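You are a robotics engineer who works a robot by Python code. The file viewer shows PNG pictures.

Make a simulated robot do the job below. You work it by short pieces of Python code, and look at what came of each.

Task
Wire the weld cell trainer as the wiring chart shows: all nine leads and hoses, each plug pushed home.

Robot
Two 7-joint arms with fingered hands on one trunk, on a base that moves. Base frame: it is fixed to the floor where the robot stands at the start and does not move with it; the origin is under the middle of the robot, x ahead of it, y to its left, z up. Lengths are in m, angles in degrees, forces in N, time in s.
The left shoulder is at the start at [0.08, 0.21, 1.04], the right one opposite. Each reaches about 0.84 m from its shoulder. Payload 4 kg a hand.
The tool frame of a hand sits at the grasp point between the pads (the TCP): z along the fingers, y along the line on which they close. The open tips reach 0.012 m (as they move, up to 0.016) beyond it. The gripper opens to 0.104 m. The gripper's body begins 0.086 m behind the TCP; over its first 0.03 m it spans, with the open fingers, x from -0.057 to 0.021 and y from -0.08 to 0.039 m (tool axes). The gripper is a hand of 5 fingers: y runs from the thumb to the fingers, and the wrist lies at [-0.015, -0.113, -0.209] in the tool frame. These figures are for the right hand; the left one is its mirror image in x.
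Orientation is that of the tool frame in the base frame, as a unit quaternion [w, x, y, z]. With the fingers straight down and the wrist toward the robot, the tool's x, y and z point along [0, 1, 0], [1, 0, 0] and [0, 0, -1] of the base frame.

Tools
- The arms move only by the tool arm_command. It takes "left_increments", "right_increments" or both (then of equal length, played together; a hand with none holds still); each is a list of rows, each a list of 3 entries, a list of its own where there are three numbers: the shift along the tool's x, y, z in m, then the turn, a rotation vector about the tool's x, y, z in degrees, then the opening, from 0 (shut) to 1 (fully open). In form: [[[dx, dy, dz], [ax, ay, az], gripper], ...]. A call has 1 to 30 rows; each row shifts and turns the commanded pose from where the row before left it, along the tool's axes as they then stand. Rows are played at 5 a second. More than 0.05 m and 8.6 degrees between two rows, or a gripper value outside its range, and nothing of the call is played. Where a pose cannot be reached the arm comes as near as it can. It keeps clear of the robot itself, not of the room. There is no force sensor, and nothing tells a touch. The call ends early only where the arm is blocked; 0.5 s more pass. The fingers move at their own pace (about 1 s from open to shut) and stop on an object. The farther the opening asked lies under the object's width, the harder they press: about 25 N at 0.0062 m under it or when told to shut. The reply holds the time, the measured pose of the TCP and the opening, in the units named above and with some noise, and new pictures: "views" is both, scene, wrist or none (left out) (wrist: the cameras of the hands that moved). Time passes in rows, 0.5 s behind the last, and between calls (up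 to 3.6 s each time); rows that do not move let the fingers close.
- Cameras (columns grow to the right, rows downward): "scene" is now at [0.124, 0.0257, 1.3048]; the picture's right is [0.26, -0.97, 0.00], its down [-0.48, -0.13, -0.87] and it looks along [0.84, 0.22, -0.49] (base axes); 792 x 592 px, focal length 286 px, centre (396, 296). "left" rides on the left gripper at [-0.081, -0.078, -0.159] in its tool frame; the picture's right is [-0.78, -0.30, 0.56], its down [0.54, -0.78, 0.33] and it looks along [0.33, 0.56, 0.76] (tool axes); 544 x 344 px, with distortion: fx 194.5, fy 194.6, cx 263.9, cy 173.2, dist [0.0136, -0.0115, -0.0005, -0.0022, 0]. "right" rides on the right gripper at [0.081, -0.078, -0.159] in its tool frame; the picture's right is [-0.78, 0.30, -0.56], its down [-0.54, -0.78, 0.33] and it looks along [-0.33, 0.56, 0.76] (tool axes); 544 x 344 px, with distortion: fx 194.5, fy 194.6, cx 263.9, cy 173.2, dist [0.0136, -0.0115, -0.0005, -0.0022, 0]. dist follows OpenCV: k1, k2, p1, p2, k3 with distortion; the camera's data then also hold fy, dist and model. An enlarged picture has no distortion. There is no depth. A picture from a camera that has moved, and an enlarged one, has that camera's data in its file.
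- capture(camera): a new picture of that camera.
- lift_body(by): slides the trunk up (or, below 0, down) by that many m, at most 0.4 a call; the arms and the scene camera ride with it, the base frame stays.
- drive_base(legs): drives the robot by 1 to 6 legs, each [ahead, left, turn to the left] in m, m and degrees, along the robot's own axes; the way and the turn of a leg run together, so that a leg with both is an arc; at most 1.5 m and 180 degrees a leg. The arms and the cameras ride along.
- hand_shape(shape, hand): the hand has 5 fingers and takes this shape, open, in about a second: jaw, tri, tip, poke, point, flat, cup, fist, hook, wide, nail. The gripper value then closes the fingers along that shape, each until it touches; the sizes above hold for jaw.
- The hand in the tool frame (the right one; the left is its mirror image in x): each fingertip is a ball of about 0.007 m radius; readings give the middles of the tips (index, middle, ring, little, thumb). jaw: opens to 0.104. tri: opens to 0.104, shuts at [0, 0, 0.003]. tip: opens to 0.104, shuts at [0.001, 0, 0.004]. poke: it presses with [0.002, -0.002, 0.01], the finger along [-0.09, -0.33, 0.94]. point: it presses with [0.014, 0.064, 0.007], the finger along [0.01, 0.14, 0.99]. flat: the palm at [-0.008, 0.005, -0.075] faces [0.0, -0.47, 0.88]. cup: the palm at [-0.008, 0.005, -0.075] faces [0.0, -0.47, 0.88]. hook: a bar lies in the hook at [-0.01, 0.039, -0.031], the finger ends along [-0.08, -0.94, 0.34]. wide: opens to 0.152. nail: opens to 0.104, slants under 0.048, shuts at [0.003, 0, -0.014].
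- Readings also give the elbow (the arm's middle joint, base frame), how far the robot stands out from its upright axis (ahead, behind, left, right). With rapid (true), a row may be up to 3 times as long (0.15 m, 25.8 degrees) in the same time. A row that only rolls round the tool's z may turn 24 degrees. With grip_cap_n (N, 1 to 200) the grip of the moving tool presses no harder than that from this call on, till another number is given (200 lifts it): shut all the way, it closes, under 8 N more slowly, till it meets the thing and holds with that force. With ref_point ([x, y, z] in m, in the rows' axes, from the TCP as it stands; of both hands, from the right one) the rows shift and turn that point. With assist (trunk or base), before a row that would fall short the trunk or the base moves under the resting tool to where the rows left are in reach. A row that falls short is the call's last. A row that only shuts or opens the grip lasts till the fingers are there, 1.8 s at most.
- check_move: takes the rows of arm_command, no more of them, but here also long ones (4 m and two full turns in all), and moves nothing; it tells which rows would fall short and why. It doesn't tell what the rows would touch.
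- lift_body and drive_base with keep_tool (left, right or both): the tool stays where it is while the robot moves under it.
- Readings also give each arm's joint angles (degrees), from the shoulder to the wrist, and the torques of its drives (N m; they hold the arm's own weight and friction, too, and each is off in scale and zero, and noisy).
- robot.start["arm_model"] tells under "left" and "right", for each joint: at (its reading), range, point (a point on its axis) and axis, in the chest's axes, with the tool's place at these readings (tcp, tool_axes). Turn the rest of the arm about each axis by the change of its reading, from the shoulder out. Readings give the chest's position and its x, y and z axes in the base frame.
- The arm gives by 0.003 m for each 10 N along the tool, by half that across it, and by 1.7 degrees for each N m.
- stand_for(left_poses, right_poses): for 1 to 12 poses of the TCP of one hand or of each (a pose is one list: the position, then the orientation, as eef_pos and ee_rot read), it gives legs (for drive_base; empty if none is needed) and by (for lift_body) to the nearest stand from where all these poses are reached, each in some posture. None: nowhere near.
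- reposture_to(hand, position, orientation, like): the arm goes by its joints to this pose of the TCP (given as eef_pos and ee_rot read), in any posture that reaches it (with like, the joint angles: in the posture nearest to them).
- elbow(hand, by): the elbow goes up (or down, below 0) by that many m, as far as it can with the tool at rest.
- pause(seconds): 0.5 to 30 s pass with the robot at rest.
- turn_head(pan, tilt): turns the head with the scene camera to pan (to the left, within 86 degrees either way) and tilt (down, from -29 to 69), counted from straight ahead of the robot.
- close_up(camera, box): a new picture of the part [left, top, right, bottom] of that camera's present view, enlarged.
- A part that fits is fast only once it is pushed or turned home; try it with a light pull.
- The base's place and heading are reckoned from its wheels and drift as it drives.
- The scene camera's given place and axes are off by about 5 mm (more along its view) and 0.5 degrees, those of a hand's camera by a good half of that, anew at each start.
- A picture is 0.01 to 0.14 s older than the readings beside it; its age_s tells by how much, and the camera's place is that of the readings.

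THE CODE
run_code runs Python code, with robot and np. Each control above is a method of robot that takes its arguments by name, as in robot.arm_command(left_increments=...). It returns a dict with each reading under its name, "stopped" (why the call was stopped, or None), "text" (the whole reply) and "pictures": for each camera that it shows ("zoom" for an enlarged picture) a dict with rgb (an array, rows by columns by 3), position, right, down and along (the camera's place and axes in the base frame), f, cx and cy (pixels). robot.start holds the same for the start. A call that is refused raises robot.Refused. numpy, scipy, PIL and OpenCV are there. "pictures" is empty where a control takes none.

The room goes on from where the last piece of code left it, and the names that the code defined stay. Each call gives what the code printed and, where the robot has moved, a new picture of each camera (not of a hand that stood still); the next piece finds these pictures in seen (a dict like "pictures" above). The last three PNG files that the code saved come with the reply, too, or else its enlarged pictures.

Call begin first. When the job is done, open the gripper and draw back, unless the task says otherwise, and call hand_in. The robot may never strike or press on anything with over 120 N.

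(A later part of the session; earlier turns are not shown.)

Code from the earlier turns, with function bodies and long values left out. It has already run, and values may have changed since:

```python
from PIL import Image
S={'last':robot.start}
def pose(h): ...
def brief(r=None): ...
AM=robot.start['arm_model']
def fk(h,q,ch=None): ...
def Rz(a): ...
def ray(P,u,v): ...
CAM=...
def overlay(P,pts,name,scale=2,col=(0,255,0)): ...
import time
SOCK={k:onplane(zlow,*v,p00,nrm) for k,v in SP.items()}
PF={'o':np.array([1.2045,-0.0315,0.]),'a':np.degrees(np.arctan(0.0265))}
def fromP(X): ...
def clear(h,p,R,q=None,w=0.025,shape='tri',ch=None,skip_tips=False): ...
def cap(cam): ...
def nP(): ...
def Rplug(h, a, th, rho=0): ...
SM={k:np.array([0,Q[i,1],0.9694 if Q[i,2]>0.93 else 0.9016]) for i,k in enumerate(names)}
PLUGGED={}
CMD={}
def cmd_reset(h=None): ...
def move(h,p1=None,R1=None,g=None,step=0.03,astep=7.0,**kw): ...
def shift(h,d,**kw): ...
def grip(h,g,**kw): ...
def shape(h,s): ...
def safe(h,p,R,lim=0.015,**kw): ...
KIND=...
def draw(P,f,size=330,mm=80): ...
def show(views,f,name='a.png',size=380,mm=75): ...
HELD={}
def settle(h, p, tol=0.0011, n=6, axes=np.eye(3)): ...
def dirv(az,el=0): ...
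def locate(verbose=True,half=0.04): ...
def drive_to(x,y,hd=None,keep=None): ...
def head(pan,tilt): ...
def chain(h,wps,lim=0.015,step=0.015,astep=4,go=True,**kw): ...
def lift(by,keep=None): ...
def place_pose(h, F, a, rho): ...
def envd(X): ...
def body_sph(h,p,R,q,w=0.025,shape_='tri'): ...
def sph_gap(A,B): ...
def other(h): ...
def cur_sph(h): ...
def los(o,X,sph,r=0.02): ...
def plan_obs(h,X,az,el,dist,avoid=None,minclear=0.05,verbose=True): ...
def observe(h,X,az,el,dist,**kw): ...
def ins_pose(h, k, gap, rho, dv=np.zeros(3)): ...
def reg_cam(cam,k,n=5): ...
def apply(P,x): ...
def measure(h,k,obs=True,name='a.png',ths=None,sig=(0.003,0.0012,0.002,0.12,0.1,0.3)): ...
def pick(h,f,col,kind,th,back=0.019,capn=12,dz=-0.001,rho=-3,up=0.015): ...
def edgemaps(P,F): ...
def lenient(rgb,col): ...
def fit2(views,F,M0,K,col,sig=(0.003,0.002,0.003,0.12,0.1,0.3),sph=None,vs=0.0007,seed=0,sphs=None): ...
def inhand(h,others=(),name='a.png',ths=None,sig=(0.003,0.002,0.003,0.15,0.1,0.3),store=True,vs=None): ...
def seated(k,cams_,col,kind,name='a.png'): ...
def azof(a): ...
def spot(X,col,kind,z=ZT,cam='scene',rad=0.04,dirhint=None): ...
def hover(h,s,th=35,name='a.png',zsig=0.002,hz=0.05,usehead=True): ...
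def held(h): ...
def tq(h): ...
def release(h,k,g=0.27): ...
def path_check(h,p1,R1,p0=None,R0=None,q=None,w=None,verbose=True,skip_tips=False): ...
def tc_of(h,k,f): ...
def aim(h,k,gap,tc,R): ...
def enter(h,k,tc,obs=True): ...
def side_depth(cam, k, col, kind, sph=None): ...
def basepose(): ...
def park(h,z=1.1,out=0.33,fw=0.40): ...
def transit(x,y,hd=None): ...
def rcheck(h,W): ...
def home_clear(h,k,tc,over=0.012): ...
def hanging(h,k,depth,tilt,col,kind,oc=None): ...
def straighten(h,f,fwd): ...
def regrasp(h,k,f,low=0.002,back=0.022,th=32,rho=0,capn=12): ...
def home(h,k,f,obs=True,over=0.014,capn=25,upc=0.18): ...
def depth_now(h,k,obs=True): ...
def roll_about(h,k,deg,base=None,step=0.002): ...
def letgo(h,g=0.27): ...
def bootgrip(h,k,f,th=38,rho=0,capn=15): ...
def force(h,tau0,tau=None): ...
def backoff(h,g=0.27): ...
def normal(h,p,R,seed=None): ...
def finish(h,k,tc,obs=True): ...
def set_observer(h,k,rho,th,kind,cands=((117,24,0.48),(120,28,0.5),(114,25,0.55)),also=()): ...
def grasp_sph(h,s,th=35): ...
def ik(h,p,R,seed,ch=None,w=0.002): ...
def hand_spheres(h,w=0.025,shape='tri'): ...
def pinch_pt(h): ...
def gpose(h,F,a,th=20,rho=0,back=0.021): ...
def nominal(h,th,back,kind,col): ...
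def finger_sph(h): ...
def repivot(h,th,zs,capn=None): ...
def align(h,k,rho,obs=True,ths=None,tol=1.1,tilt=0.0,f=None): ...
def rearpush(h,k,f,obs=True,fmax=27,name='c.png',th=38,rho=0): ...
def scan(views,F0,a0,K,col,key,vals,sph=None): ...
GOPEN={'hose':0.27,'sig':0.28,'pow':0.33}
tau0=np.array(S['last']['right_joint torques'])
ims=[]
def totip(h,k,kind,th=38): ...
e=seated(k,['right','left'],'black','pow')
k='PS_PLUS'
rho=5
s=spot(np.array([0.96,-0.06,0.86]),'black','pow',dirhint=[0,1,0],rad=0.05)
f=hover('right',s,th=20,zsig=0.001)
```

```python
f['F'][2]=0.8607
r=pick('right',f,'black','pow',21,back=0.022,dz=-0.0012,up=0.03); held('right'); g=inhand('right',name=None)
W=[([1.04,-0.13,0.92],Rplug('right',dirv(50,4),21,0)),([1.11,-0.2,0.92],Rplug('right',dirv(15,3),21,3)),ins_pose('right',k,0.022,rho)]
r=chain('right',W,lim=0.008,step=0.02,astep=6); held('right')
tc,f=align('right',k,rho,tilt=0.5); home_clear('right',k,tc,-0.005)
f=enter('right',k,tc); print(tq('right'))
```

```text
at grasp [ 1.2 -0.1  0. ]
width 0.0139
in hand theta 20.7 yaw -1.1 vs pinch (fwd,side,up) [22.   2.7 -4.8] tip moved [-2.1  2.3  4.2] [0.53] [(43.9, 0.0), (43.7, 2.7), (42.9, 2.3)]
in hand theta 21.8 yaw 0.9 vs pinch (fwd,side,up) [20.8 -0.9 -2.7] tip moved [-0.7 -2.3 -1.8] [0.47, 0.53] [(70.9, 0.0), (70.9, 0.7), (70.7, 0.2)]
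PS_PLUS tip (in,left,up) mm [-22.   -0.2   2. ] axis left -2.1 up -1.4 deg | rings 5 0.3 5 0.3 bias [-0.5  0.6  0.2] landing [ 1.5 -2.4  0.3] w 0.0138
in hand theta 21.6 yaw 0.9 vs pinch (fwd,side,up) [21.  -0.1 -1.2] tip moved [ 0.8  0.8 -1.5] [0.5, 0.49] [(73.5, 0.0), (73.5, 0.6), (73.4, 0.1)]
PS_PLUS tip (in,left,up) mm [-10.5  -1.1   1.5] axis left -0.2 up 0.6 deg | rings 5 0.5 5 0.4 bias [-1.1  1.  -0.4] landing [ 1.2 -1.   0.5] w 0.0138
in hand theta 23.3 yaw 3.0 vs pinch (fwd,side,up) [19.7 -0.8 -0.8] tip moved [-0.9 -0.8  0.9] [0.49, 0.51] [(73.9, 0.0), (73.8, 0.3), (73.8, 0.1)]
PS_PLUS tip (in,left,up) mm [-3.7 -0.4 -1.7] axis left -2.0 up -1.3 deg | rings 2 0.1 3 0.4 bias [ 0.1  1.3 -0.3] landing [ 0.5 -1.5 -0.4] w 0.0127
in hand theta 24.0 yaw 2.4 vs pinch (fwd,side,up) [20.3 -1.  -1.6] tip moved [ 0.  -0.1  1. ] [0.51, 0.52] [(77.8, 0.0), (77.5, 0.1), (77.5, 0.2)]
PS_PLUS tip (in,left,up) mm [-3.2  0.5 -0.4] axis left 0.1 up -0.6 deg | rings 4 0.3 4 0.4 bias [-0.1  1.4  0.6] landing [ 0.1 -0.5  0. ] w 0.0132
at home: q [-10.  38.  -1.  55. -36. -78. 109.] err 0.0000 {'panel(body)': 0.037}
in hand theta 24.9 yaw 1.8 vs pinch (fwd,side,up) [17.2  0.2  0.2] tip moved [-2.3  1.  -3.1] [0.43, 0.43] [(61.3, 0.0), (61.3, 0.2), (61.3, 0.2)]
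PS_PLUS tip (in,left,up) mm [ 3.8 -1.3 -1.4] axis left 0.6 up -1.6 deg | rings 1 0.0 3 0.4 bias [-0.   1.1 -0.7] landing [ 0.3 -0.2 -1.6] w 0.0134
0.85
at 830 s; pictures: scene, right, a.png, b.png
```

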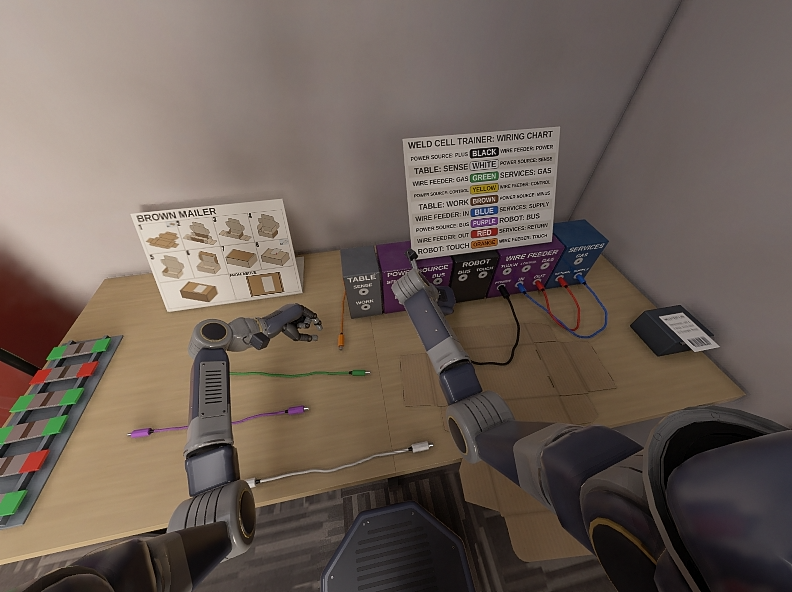

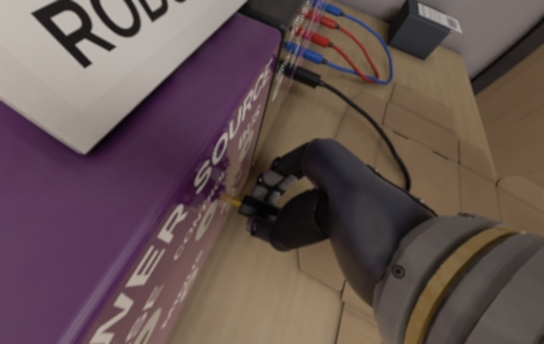

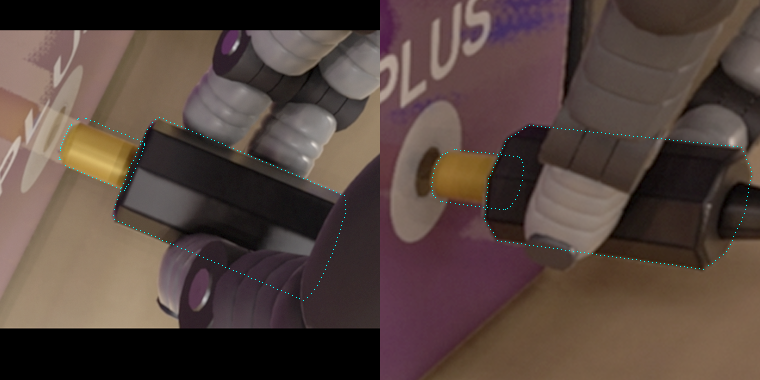

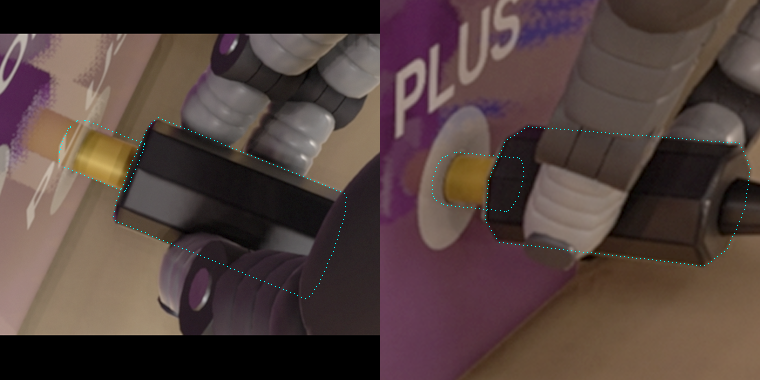

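```python
def complete(h,k,obs=True):
    kind,col=HELD[h]; oc=other(h) if obs is True else obs; l=KIND[kind]['l']*1000
    for dd in (0.006,0.003,0.003):
        r=shift(h,nP()*dd,step=0.002,learn=False); d,v,g=depth_now(h,k,obs); print('shoulder %.1f'%d,g['q'],'lag %.1f'%((CMD[h][0]-pose(h)[0])@nP()*1000),r[h+'_grip_width'])
        if d>-7.3 or r[h+'_grip_width']<0.006: break
    e=pose(h)[0]-CMD[h][0]; r=shift(h,e*0.7,step=0.004,learn=False); r=grip(h,GOPEN[kind]-0.02); r=shift(h,[-0.02,0,0.03],step=0.008); r=shift(h,[-0.05,0,0.04],step=0.02)
    r=totip(h,k,kind)
    f=hanging(h,k,max(l+d,4)/1000,2,col,kind,oc); S['hang']=f
    if (f['tip']-SOCK[k])@nP()<0.004 or f['a']@nP()<np.cos(np.radians(7)) or min(f['q'])<0.3: raise Exception('hangs shallow')
    d=rearpush(h,k,f,obs); PLUGGED[k]=col
    return seated(k,[h,oc],col,kind)
e=complete('right',k)
```

```text
shoulder -7.1 [0.4] lag 2.3 0.0139
tip [ 8.4 -0.7 -1.1] axis [0.3 2.1] [0.52, 0.47] [(93.1, 0.0), (92.7, 0.3), (88.6, 0.5)] bias [ 0.2  1.  -0.1]
landed [-0.7 -0.1  1.7]
landed [-1.9  0.3 -0.6]
w 0.0012
  shoulder -6.8 [0.52] F [16.   1.3 -1.3] [-9.3 -1.6 -2.4] 0.0008
  shoulder -3.3 [0.42] F [23.1  1.3  0.2] [-14.5  -3.1  -3.2] 0.0
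  shoulder -0.9 [0.47] F [19.8  4.6 -3.9] [-14.2  -4.9   1.6] 0.0
  shoulder -0.6 [0.46] F [30.8  4.7 -5.6] [-18.   -5.4   1.4] 0.0
PS_PLUS shoulder (in,left,up) mm [-0.4 -0.1 -0.3] [0.53, 0.44] [(90.4, 0.0), (90.3, 0.0), (90.3, 0.0)]
at 857 s; pictures: scene, right, c.png, a.png
```

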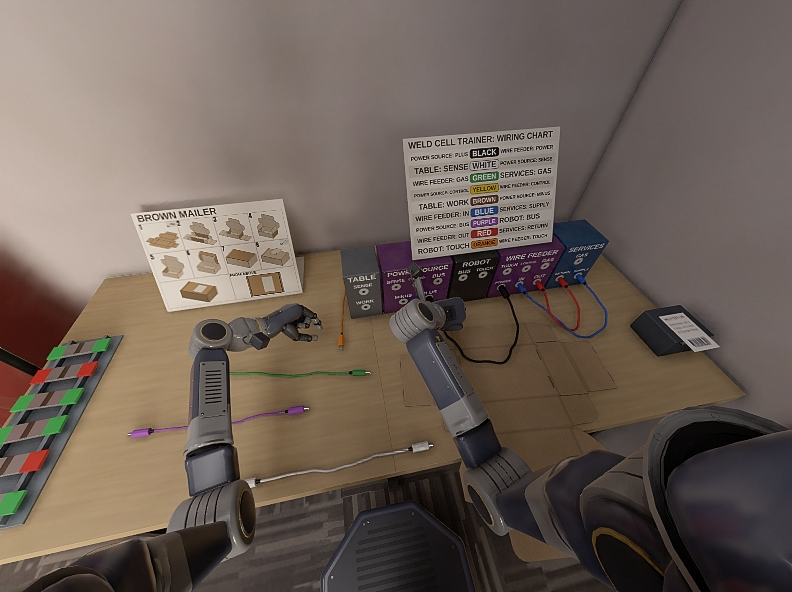

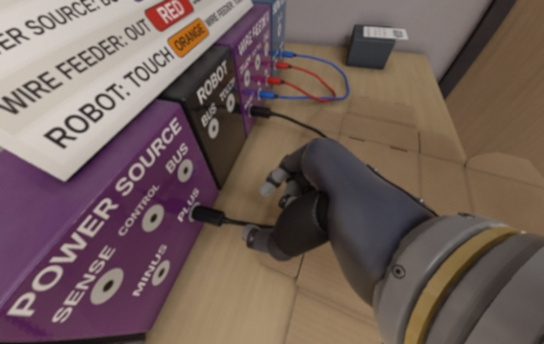

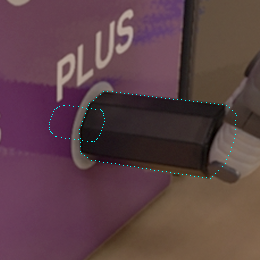

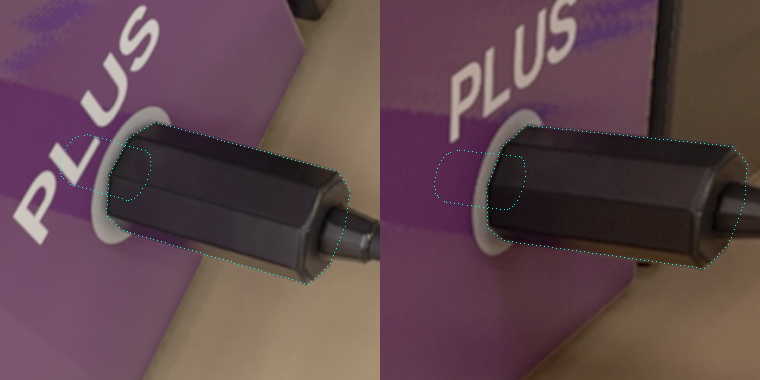

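```python
def chest_at(x,y,hd,z): return np.array([x,y,z]),Rz(hd)
def search_grasp(F,az,kind,stands,ths,rhos,yaws,h='right',w=0.03,top=6,shape_='tip'):
    out=[]
    for th in ths:
        for rho in rhos:
            for yw in yaws:
                R=Rplug(h,dirv(az+yw),th,rho); c=np.array(F)-0.018*dirv(az); p=c-R@[0,0,0.0035]
                cl=clear(h,p,R,None,w,shape_); m=min(v for k_,v in cl.items() if k_ not in('table','card'))
                if m<0.008 or cl['table']<-0.008: continue
                for st in stands:
                    ch=chest_at(*st); q,e,a=ik(h,p,R,[0,55,0,40,0,-60,0],ch)
                    if e>0.001 or q[3]<12 or abs(q[5])>108: continue
                    cl=clear(h,p,R,q,w,shape_,ch); m=min(v for k_,v in cl.items() if k_ not in('table','card'))
                    out.append((round(m,3),th,rho,yw,st,q.round(0),min((v,k_) for k_,v in cl.items() if k_ not in('table','card'))[1]))
    for rho in rhos:
        for o in sorted([o for o in out if o[2]==rho],key=lambda o:-o[0])[:top]: print(o)
    return out
Fb=fromP([0.245,-0.135,0.861]); print(Fb)
t=time.time()
o=search_grasp(Fb,91,'pow',[(0.74,0.27,10,1.3),(0.74,0.27,35,1.3),(0.74,0.27,35,1.2),(0.74,0.27,55,1.25)],(-40,-25,-10,5),(0,10,18),(0,-15,-30),top=3); print(time.time()-t)
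```

```text
[ 1.4689 -0.1623  0.861 ]
(-0.006, -25, 0, -30, (0.74, 0.27, 35, 1.3), array([ 58.,  52.,  -2.,  27., -33., -46.,  15.]), 'panel')
(-0.024, -25, 0, -30, (0.74, 0.27, 55, 1.25), array([ 83.,  52.,  10.,  36., -30., -49.,  -5.]), 'panel')
(-0.035, -40, 0, -30, (0.74, 0.27, 55, 1.25), array([ 81.,  52.,  -1.,  31., -45., -50.,   9.]), 'panel')
(0.018, -10, 10, -15, (0.74, 0.27, 55, 1.25), array([ 93.,  67.,   7.,  15.,  -2., -54., -31.]), 'panel')
(0.018, -10, 10, -30, (0.74, 0.27, 55, 1.25), array([ 91.,  67.,   4.,  15.,  -9., -54., -10.]), 'panel')
(0.012, -25, 10, -15, (0.74, 0.27, 35, 1.3), array([ 61.,  57.,  -2.,  20., -18., -47., -12.]), 'panel')
(0.012, -25, 18, 0, (0.74, 0.27, 55, 1.25), array([ 89.,  64.,   3.,  19.,  -8., -54., -46.]), 'panel')
(-0.004, -40, 18, 0, (0.74, 0.27, 35, 1.3), array([ 58.,  53.,  -6.,  24., -23., -46., -27.]), 'panel')
(-0.007, -40, 18, -15, (0.74, 0.27, 55, 1.25), array([ 84.,  61.,  -5.,  20., -27., -53., -19.]), 'panel')
14.533371925354004
at 857 s; pictures: none, as the robot has not moved
```

```python
import inspect
names=[n for n,v in list(globals().items()) if inspect.isfunction(v)]
print({k:np.round(v,4).tolist() for k,v in SM.items()}); print(KIND,GOPEN,PLUGGED)
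for h in ('left','right'): print(h,AM[h]['range'],S['last'][h+'_joint angles'],pose(h)[0])
P=cap('scene'); Image.fromarray(P['rgb']).resize((1584,1184),Image.LANCZOS).save('a.png')
```

```text
{'T_SENSE': [0.0, 0.0001, 0.9694], 'T_WORK': [0.0, -0.0, 0.9016], 'PS_SENSE': [0.0, -0.0927, 0.9694], 'PS_CONTROL': [0.0, -0.1546, 0.9694], 'PS_BUS': [0.0, -0.2164, 0.9694], 'PS_MINUS': [0.0, -0.1148, 0.9016], 'PS_PLUS': [0.0, -0.1945, 0.9016], 'R_BUS': [0.0, -0.2932, 0.9694], 'R_TOUCH': [0.0, -0.3551, 0.9694], 'WF_TOUCH': [0.0, -0.4319, 0.9694], 'WF_CONTROL': [0.0, -0.4937, 0.9694], 'WF_GAS': [0.0, -0.5556, 0.9694], 'WF_POWER': [0.0, -0.432, 0.9016], 'WF_IN': [0.0, -0.4939, 0.9016], 'WF_OUT': [0.0, -0.5558, 0.9016], 'S_GAS': [0.0, -0.6682, 0.9694], 'S_RETURN': [0.0, -0.6353, 0.9016], 'S_SUPPLY': [0.0, -0.7015, 0.9016]}
{'hose': {'L': 0.0335, 'D': 0.0147, 'l': 0.0147, 'r': 0.003, 'e': 0.5}, 'sig': {'L': 0.0355, 'D': 0.016, 'l': 0.0122, 'r': 0.004, 'e': 0.45}, 'pow': {'L': 0.0411, 'D': 0.0202, 'l': 0.0146, 'r': 0.005, 'e': 0.4}} {'hose': 0.27, 'sig': 0.28, 'pow': 0.33} {'S_SUPPLY': 'blue', 'WF_IN': 'blue', 'S_RETURN': 'red', 'WF_OUT': 'red', 'WF_POWER': 'black', 'PS_PLUS': 'black'}
left [[-107.0, 107.0], [-66.0, 124.0], [-147.0, 147.0], [2.0, 147.0], [-164.0, 164.0], [-115.0, 115.0], [-172.0, 172.0]] [13.7, 25.1, -3.9, 71.3, 57.1, -71.8, -40.2] [1.1168 0.0977 0.9513]
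right [[-107.0, 107.0], [-66.0, 124.0], [-147.0, 147.0], [2.0, 147.0], [-164.0, 164.0], [-115.0, 115.0], [-172.0, 172.0]] [-15.2, 18.8, -2.5, 87.1, -45.7, -83.6, 116.5] [ 1.1242 -0.2302  0.9694]
at 857 s; pictures: a.png
```

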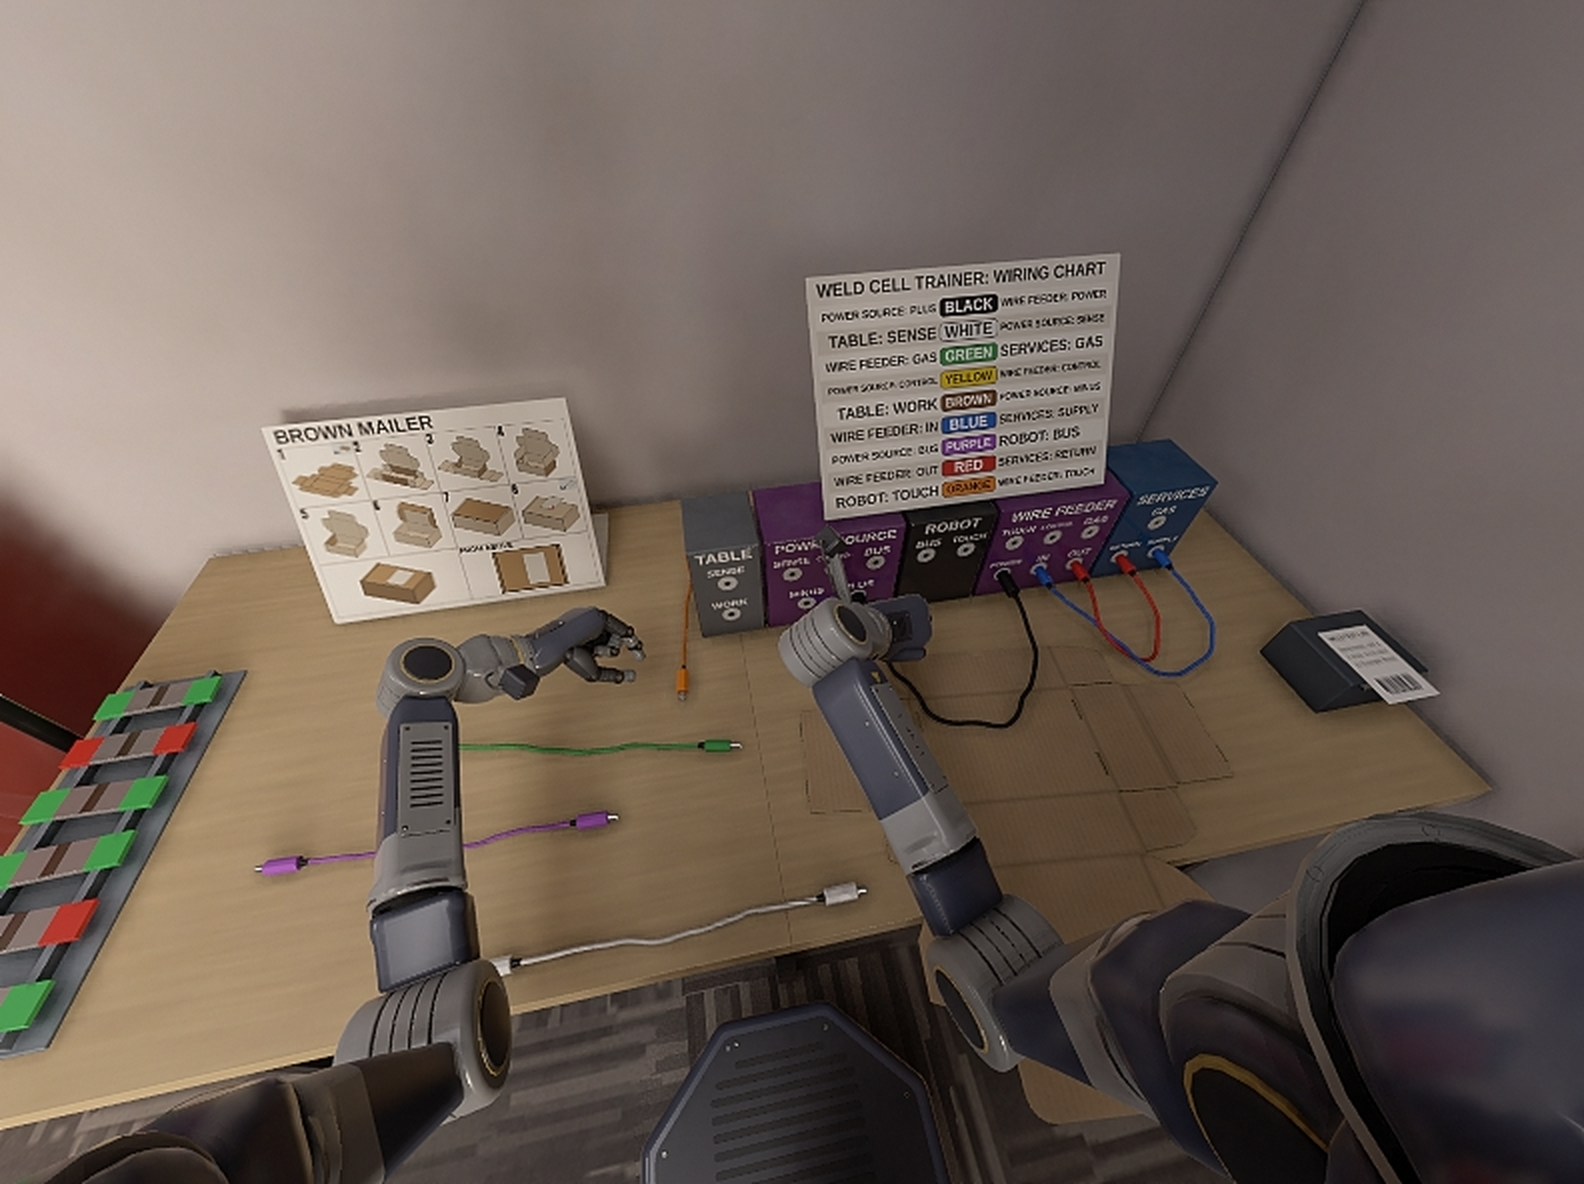

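```python
cmd_reset()
r=shift('left',[-0.06,0.1,0.10]); r=park('left',z=1.15)
r=shift('right',[-0.05,0,0.10]); r=park('right',z=1.15)
brief()
r=transit(0.5,0.30,0); r=head(-25,42); locate()
P=cap('scene'); Image.fromarray(P['rgb']).resize((1584,1184),Image.LANCZOS).save('a.png')
```

```text
stopped None; time_s 866.0; robot x, y, heading [0.5552, -0.0212, 0.6]; chest position [0.5546, -0.0219, 1.3154]; head pan, tilt [-10.1, 48.1]; 
left [0.9525, 0.3118, 1.1519] [0.132, 0.691, 0.697, 0.137] w 0.0143 tip q [37.7, 18.8, 6.8, 135.2, 36.2, -102.2, -20.2] elb [0.693, 0.2357, 1.0262]
right [0.9604, -0.349, 1.1495] [0.134, 0.688, 0.7, 0.137] w 0.037 tip q [26.2, 19.4, 20.2, 134.5, 34.6, -103.9, -24.1] elb [0.7131, -0.2582, 1.0249]
base [0.5013, 0.2891, 1.3]
located 12 shift [-0.1 -3.3] 0.02 dz -0.1 res 0.4 {'o': array([ 1.2205, -0.0369,  0.    ]), 'a': np.float64(1.4639253636595027)}
at 870 s; pictures: scene, right, left, a.png
```

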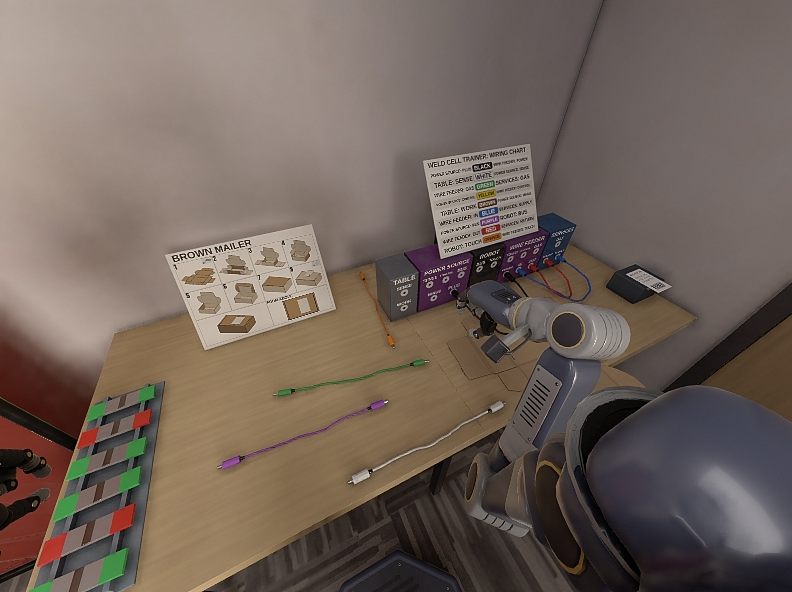

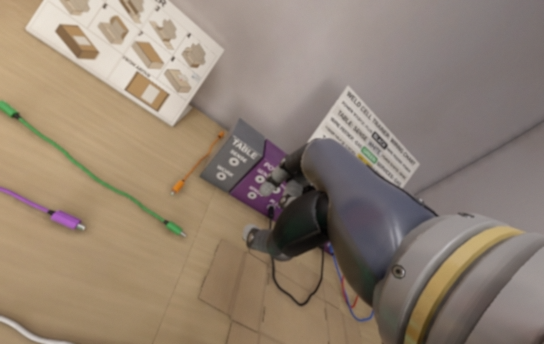

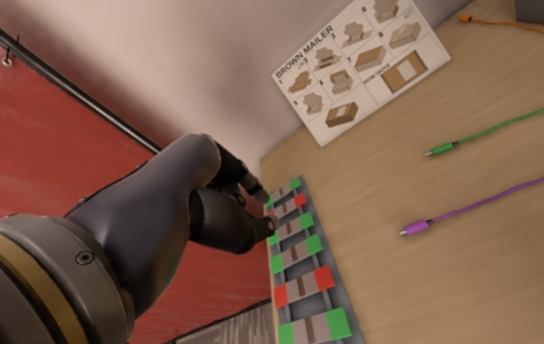

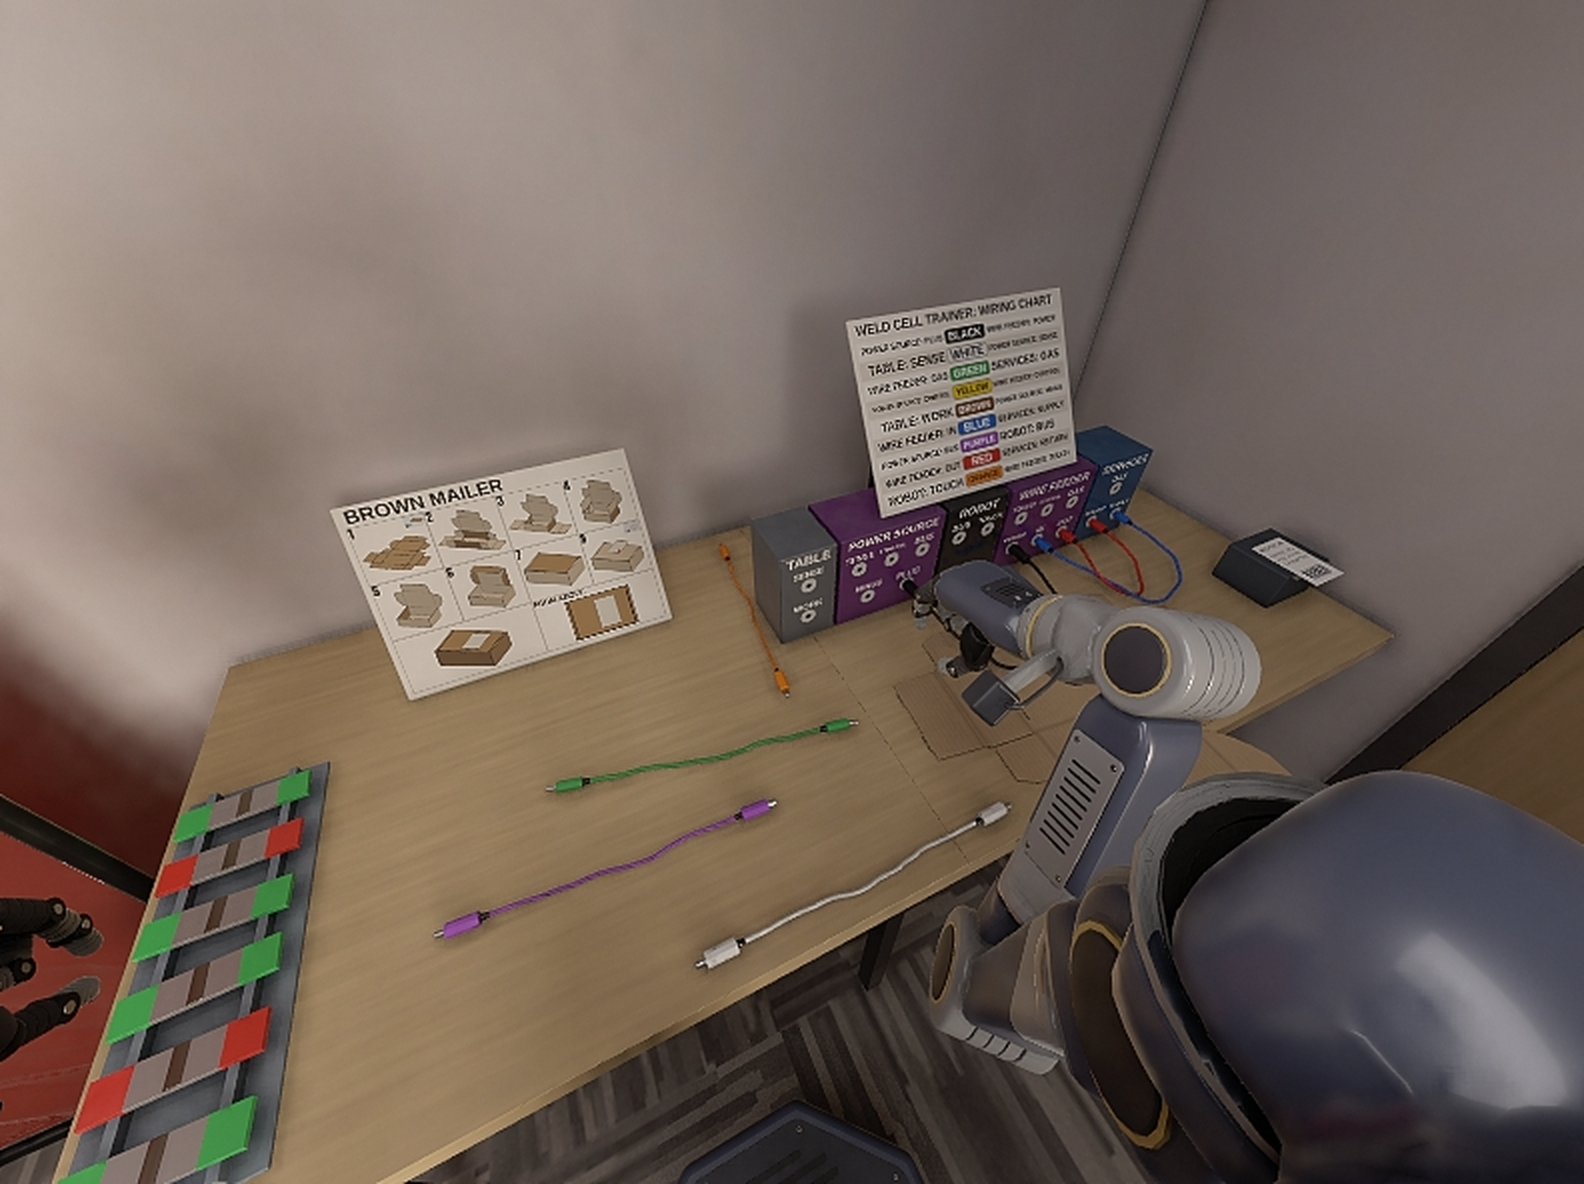

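```python
print({k:v for k,v in S['last'].items() if 'stand' in k or 'out' in k})
b,Rb=basepose()
for az,el,ds in ((60,20,0.55),(70,15,0.55),(50,25,0.55),(80,15,0.6)):
    try:
        p,R=plan_obs('left',b+[-0.1,0,0.85],az,el,ds); print(az,el,ds,p); break
    except Exception as e: print(az,e)
print(rcheck('left',[(p,R)]), path_check('left',p,R))
```

```text
{'stands out': [0.441, 0.27, 0.391, 0.394]}
60 no observer pose
obs [0.5103 0.6918 0.8392] [ -55.  -47.   78.   49.   78. -106.  -47.] clear 0.162 gap 0.320 (-90, 0.8) los 0.348
70 15 0.55 [0.5103 0.6918 0.8392]
left hand would fall short: row 2, 3, 4 (row 2: joint 1, 6 at its end (1 is at the shoulder); short by 0.092 m and 16.0 degrees; another posture of the arm reaches the last pose; with assist the robot looks for a place from which the rows are in reach)
q [ 106.   37.  -58.   28.   42. -114.  -60.] err 0.1172 {}
False (array([ 106.5   ,   37.3308,  -58.1286,   28.3619,   42.4491, -114.5   ,  -59.9685]), np.float64(0.11715848451023822), 0.113)
at 870 s; pictures: scene
```

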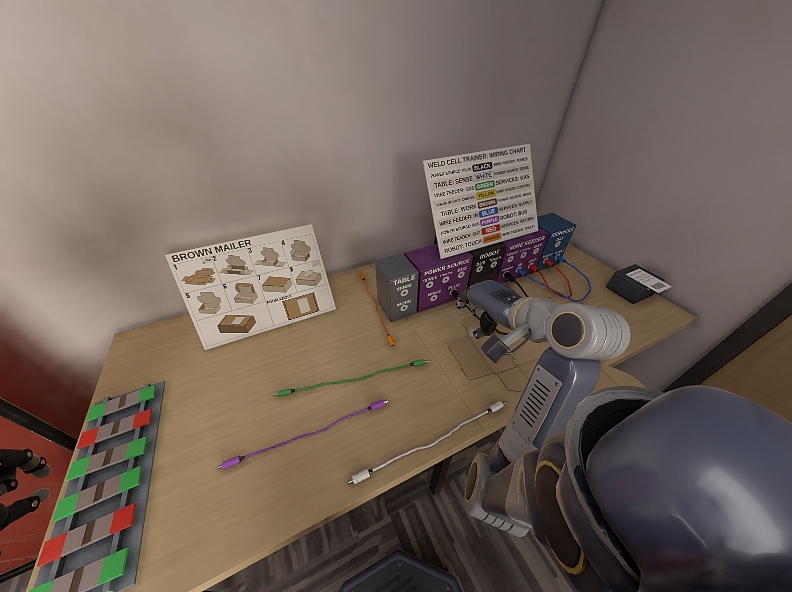

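```python
h='left'; t,M=CAM[h]; q0=np.array(S['last'][h+'_joint angles']); X=b+[-0.08,0,0.85]; best=[]
rs=np.random.RandomState(0); rg=np.array(AM[h]['range'])
for i in range(6000):
    q=np.clip(q0+rs.randn(7)*[25,20,25,20,40,25,40],rg[:,0]+8,rg[:,1]-8); p,R=fk(h,q)[:2]
    c=p+R@t; Y=(R@M).T@(X-c)
    if Y[2]<0.3 or abs(Y[0]/Y[2])>0.9 or abs(Y[1]/Y[2])>0.55 or Y[0]/Y[2]<0.0: continue
    if np.linalg.norm((p-b)[:2])<0.3 or p[2]<0.95: continue
    best.append((np.abs(q-q0).sum(),q,p,R,c))
best.sort(key=lambda x:x[0]); print(len(best))
for o in best[:6]: print(o[0].round(),o[1].round(),o[2],o[4],path_check(h,o[2],o[3],verbose=False)[1:])
```

```text
0
at 870 s; pictures: none, as the robot has not moved
```

```python
best=[]
for i in range(30000):
    q=np.clip(q0+rs.randn(7)*[30,25,35,30,60,40,70],rg[:,0]+8,rg[:,1]-8); p,R=fk(h,q)[:2]
    c=p+R@t; Y=(R@M).T@(X-c)
    if Y[2]<0.3 or abs(Y[0]/Y[2])>1.0 or abs(Y[1]/Y[2])>0.6: continue
    if np.linalg.norm((p-b)[:2])<0.25 or p[2]<0.93: continue
    best.append((np.abs(q-q0).sum(),q,p,R,c,Y))
best.sort(key=lambda x:x[0]); print(len(best))
for o in best[:8]: print(o[0].round(),o[1].round(),o[2],o[4],(o[5][:2]/o[5][2]).round(2),path_check(h,o[2],o[3],verbose=False)[1:])
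```

```text
106
191.0 [  39.   39.  -51.   85.   81. -107.   -9.] [0.8655 0.4021 1.0301] [0.8941 0.464  1.2131] [0.94 0.36] (np.float64(7.260079312551027e-05), 0.163)
200.0 [  25.  -17.    0.  139.   31. -107.  109.] [0.8103 0.4641 1.0293] [0.7961 0.596  1.1726] [-0.98  0.38] (np.float64(0.01806090878511063), 0.148)
204.0 [  33.  -29.    0.  137.   52. -107.  102.] [0.7737 0.4001 1.0483] [0.773  0.5758 1.1336] [-0.96  0.1 ] (np.float64(0.04090018424355704), 0.155)
209.0 [  35.    0.  -38.  139.   36. -107.  114.] [0.8316 0.3404 1.1108] [0.8436 0.4791 1.2478] [-0.95  0.54] (np.float64(0.00022897946653566335), 0.163)
210.0 [ -12.  -10.   10.  139.   49. -107.   86.] [0.7509 0.3157 1.09  ] [0.8077 0.4363 1.2327] [-0.5  0.6] (np.float64(0.00028489773866304294), 0.164)
211.0 [  23.   -8.  -13.  139.   52. -107.  105.] [0.8027 0.3406 1.1193] [0.8286 0.5002 1.2288] [-0.92  0.42] (np.float64(0.00016947354933507695), 0.163)
214.0 [  41.    8.  -16.   99.   55. -107.   97.] [0.9145 0.4602 0.999 ] [0.9453 0.632  1.0865] [-0.93  0.46] (np.float64(0.00019493447418960524), 0.106)
219.0 [  23.  -24.    2.  139.   62. -107.  103.] [0.7708 0.3658 1.0962] [0.7897 0.5447 1.1724] [-0.96  0.14] (np.float64(0.039529016771105874), 0.164)
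at 870 s; pictures: none, as the robot has not moved
```

```python
o=best[6]; r=safe('left',o[2],o[3],lim=0.05,step=0.04); brief()
P=cap('left'); pts=[b+[x,y,0.85] for x in (-0.2,-0.1,0,) for y in (-0.1,0,0.1)]
overlay(P,pts,'a.png',scale=3)
```

```text
stopped None; time_s 874.5; robot x, y, heading [0.5014, 0.2893, 1.3]; chest position [0.4979, 0.2947, 1.3163]; head pan, tilt [-25.0, 41.9]; 
left [0.9149, 0.4617, 1.0002] [0.109, -0.107, 0.717, -0.68] w 0.0143 tip q [42.0, 8.3, -16.4, 99.3, 55.0, -107.2, 97.4] elb [0.5834, 0.5279, 1.0155]
right [0.9061, -0.0278, 1.1496] [0.133, 0.686, 0.703, 0.136] w 0.037 tip q [26.1, 19.5, 20.0, 134.6, 34.2, -104.0, -24.0] elb [0.6587, 0.0577, 1.0266]
at 874 s; pictures: scene, left, a.png
```

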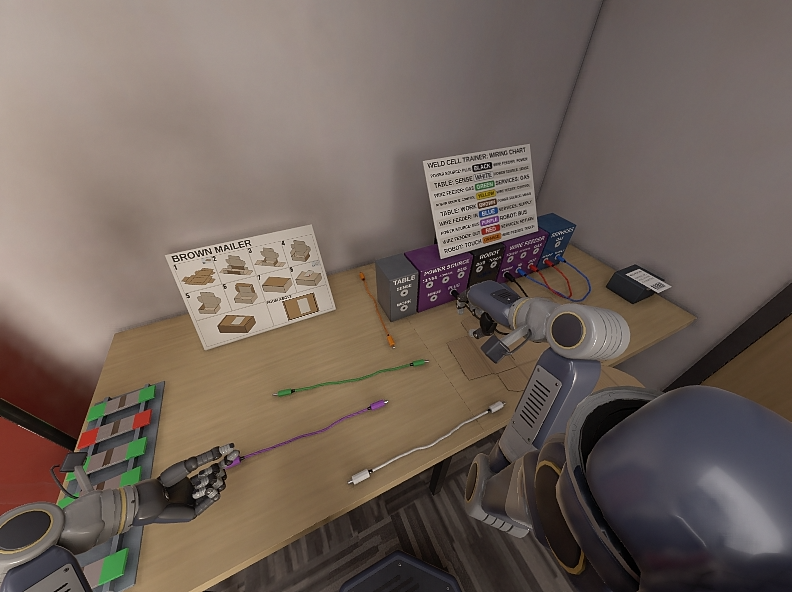

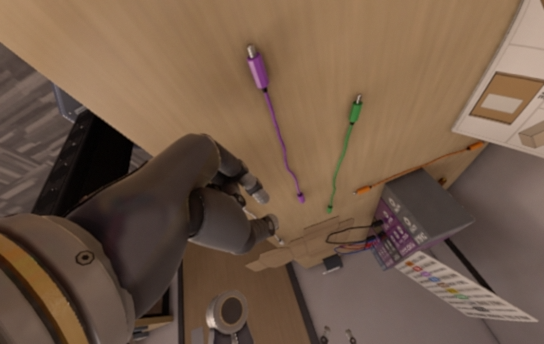

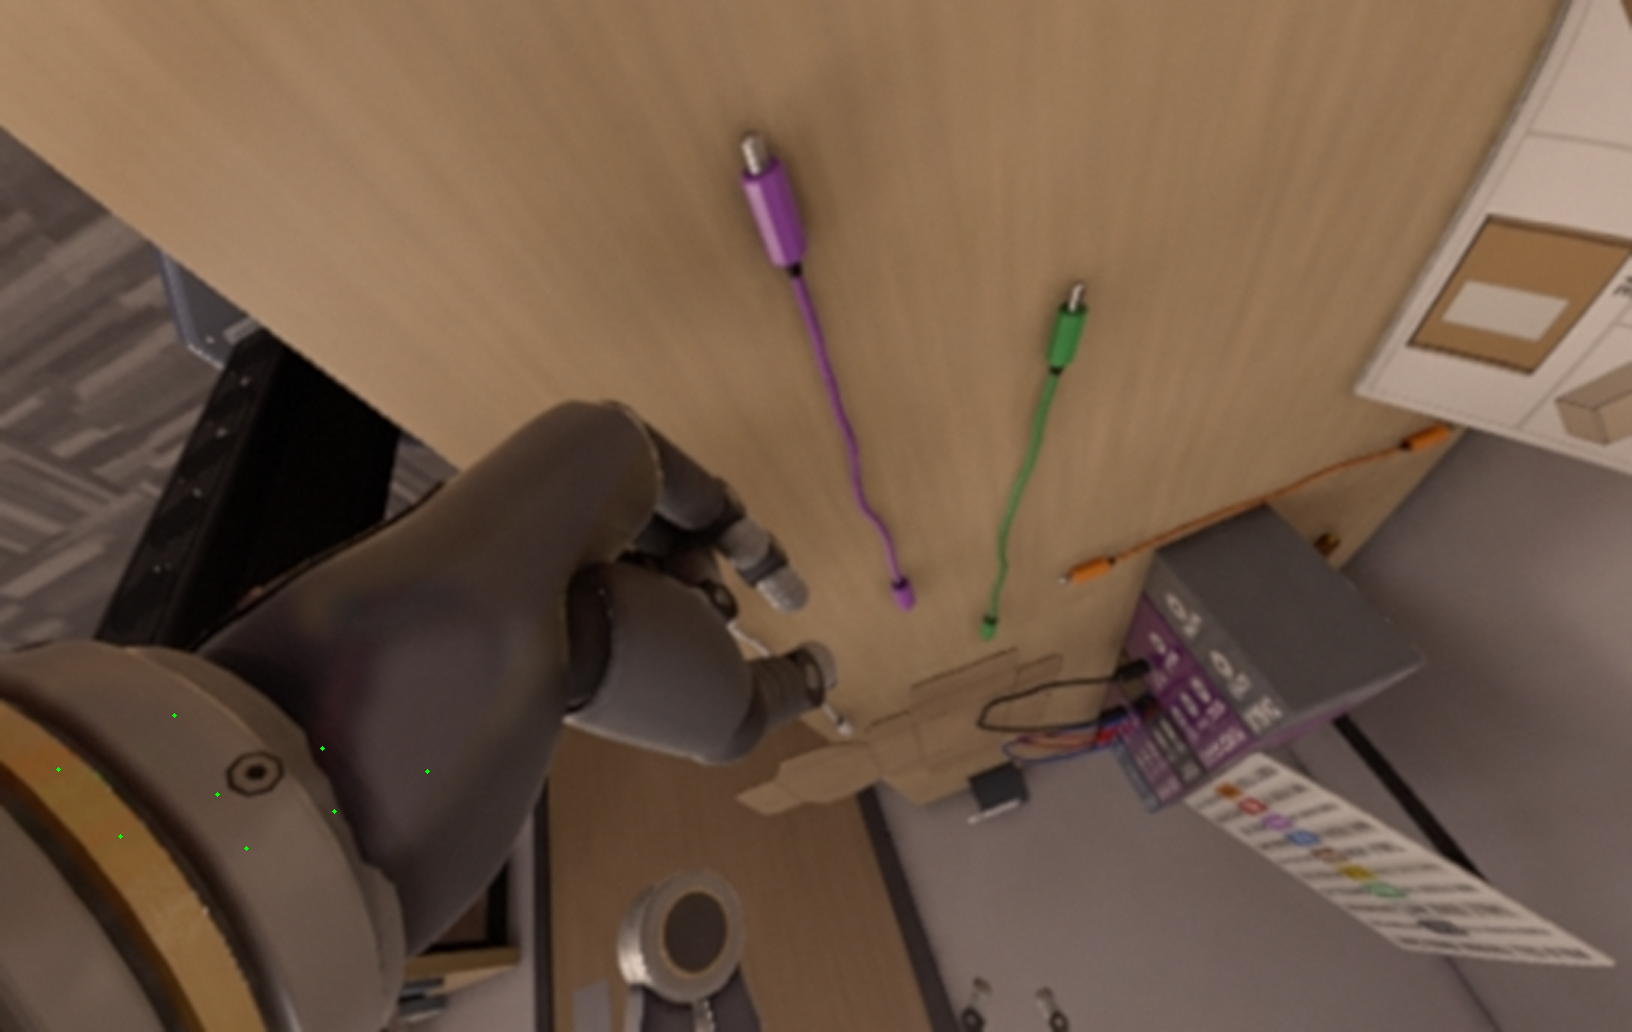

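```python
b,Rb=basepose(); c=Rb.T@(P['position']-b)
def azl(u,v):
    d=ray(P,u/3,v/3); d=d[1] if isinstance(d,tuple) else d; return Rb.T@d
for nm,pp in (('FL',[(280,340),(200,630)]),('FR',[(400,435),(386,505)]),('BL',[(238,345),(102,635)])):
    for p_ in pp:
        d=azl(*p_); print(nm,[ (yy,round(c[0]+d[0]/d[1]*(yy-c[1]),3),round(c[2]+d[2]/d[1]*(yy-c[1]),2)) for yy in ((0.05,0.07,0.09) if nm!='FR' else (-0.05,-0.07,-0.09))])
```

```text
FL [(0.05, np.float64(-0.16), np.float64(0.24)), (0.07, np.float64(-0.117), np.float64(0.3)), (0.09, np.float64(-0.073), np.float64(0.36))]
FL [(0.05, np.float64(-0.1), np.float64(0.72)), (0.07, np.float64(-0.061), np.float64(0.75)), (0.09, np.float64(-0.022), np.float64(0.77))]
FR [(-0.05, np.float64(-0.043), np.float64(0.41)), (-0.07, np.float64(-0.069), np.float64(0.38)), (-0.09, np.float64(-0.095), np.float64(0.34))]
FR [(-0.05, np.float64(-0.045), np.float64(0.54)), (-0.07, np.float64(-0.071), np.float64(0.51)), (-0.09, np.float64(-0.097), np.float64(0.48))]
BL [(0.05, np.float64(-0.253), np.float64(0.18)), (0.07, np.float64(-0.203), np.float64(0.24)), (0.09, np.float64(-0.153), np.float64(0.31))]
BL [(0.05, np.float64(-0.245), np.float64(0.66)), (0.07, np.float64(-0.196), np.float64(0.69)), (0.09, np.float64(-0.146), np.float64(0.72))]
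at 874 s; pictures: none, as the robot has not moved
```

```python
r=park('left',z=1.15,out=0.28)
r=drive_to(0.72,0.28,35); r=head(-58,45); locate(); brief()
```

```text
base [0.7146, 0.2852, 34.9]
located 4 shift [3.  5.1] 0.51 dz -0.1 res 0.3 {'o': array([ 1.2235, -0.0317,  0.    ]), 'a': np.float64(1.9699233294183922)}
stopped None; time_s 883.6; robot x, y, heading [0.7146, 0.2852, 34.8]; chest position [0.7117, 0.2863, 1.3161]; head pan, tilt [-58.0, 45.0]; 
left [0.8863, 0.747, 1.1484] [0.089, 0.454, 0.87, 0.169] w 0.0143 tip q [63.7, 17.6, -35.2, 140.6, 30.8, -94.4, -4.0] elb [0.6312, 0.5777, 1.0241]
right [1.2316, 0.2459, 1.1505] [0.088, 0.452, 0.871, 0.169] w 0.037 tip q [26.1, 19.6, 20.0, 134.5, 34.1, -104.1, -23.9] elb [0.9794, 0.1769, 1.0248]
at 884 s; pictures: scene, right, left, 2025_zoom.png, 2026_zoom.png, 2027_zoom.png
```

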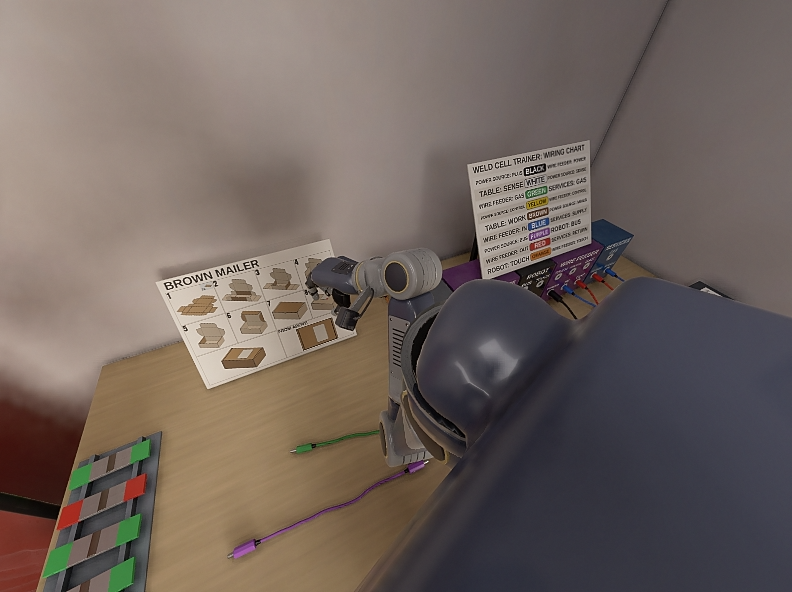

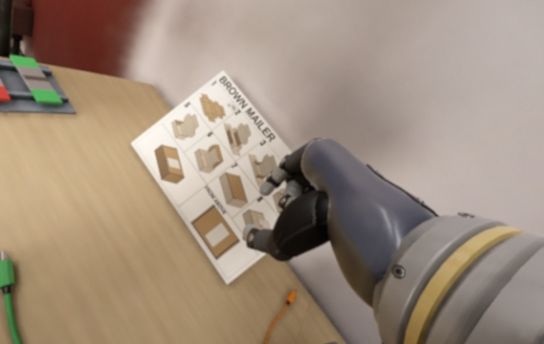

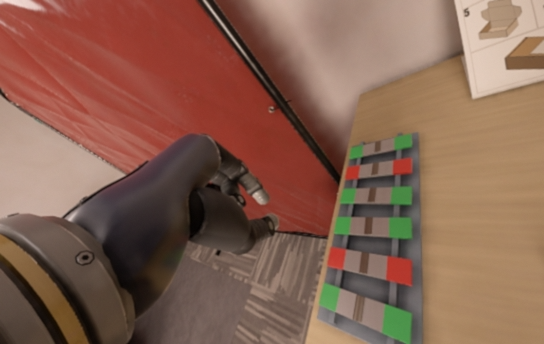

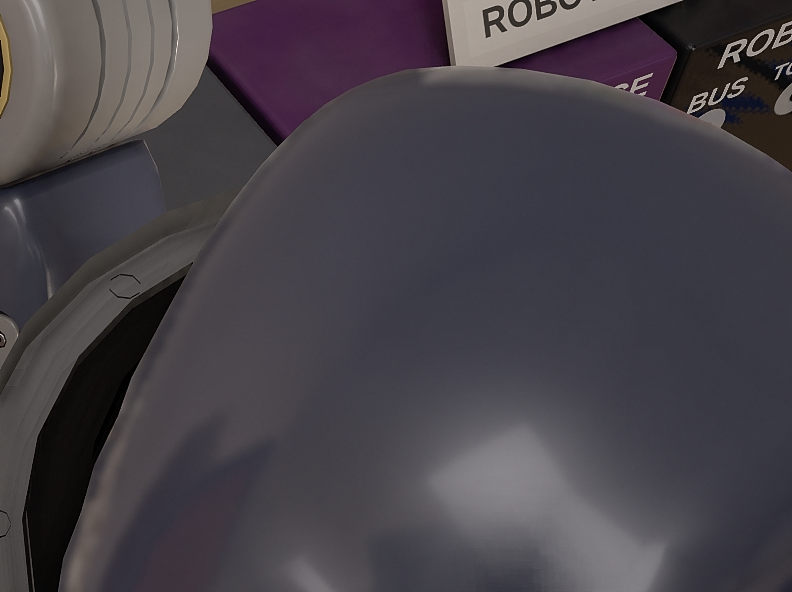

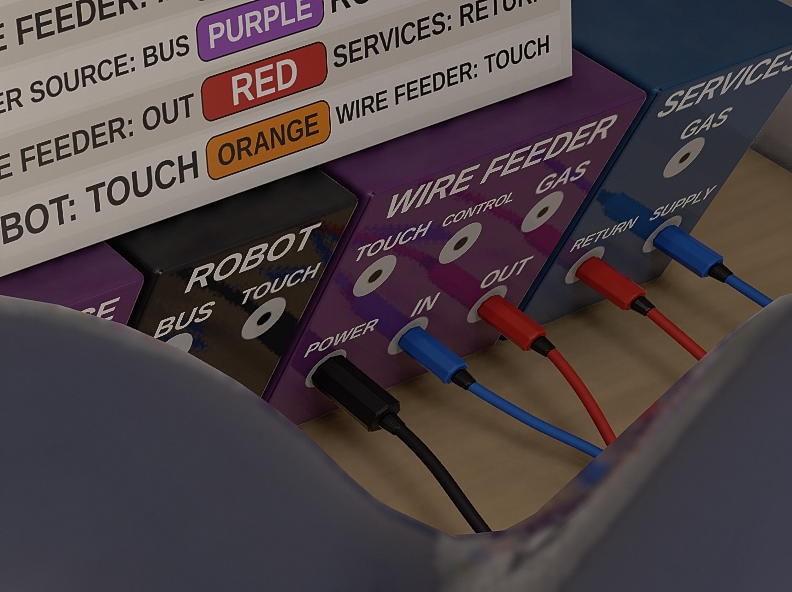

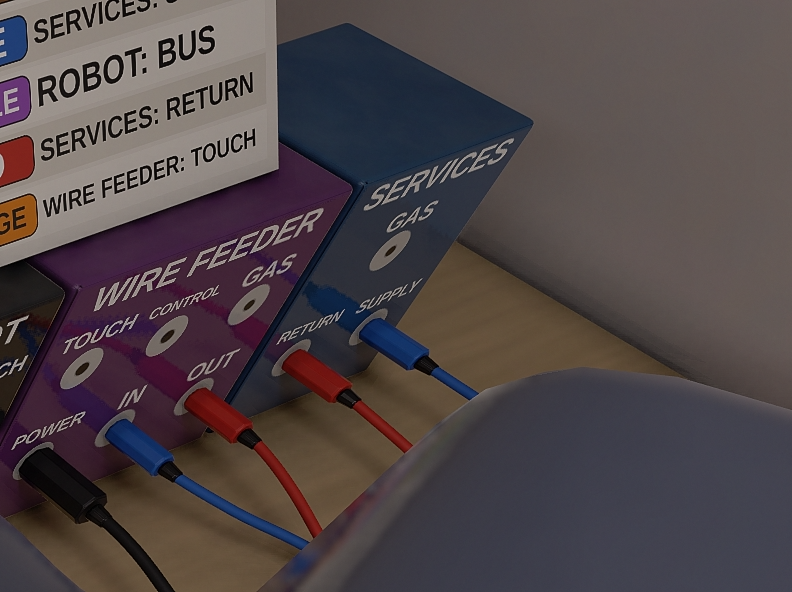

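```python
h='right'
def RP(az,th,rho): return Rplug('right',dirv(az+PF['a']),th,rho)
for X,az,th,rho in (((0.2,0.0,1.10),75,-20,5),((0.2,-0.02,1.05),75,-20,5),((0.21,-0.03,1.0),75,-20,5)):
    p=fromP(np.array(X)); R=RP(az,th,rho); print(X,path_check(h,p,R)[2]); rcheck(h,[(p,R)])
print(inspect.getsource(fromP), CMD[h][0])
```

```text
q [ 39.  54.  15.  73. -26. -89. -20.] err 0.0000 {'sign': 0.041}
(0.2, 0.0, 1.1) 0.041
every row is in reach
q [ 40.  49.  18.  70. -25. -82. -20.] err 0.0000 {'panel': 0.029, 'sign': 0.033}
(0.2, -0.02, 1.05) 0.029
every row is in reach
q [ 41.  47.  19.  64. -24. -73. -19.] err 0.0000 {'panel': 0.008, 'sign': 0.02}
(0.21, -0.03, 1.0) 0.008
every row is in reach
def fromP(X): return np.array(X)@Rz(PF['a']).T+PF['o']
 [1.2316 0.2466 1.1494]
at 884 s; pictures: scene
```

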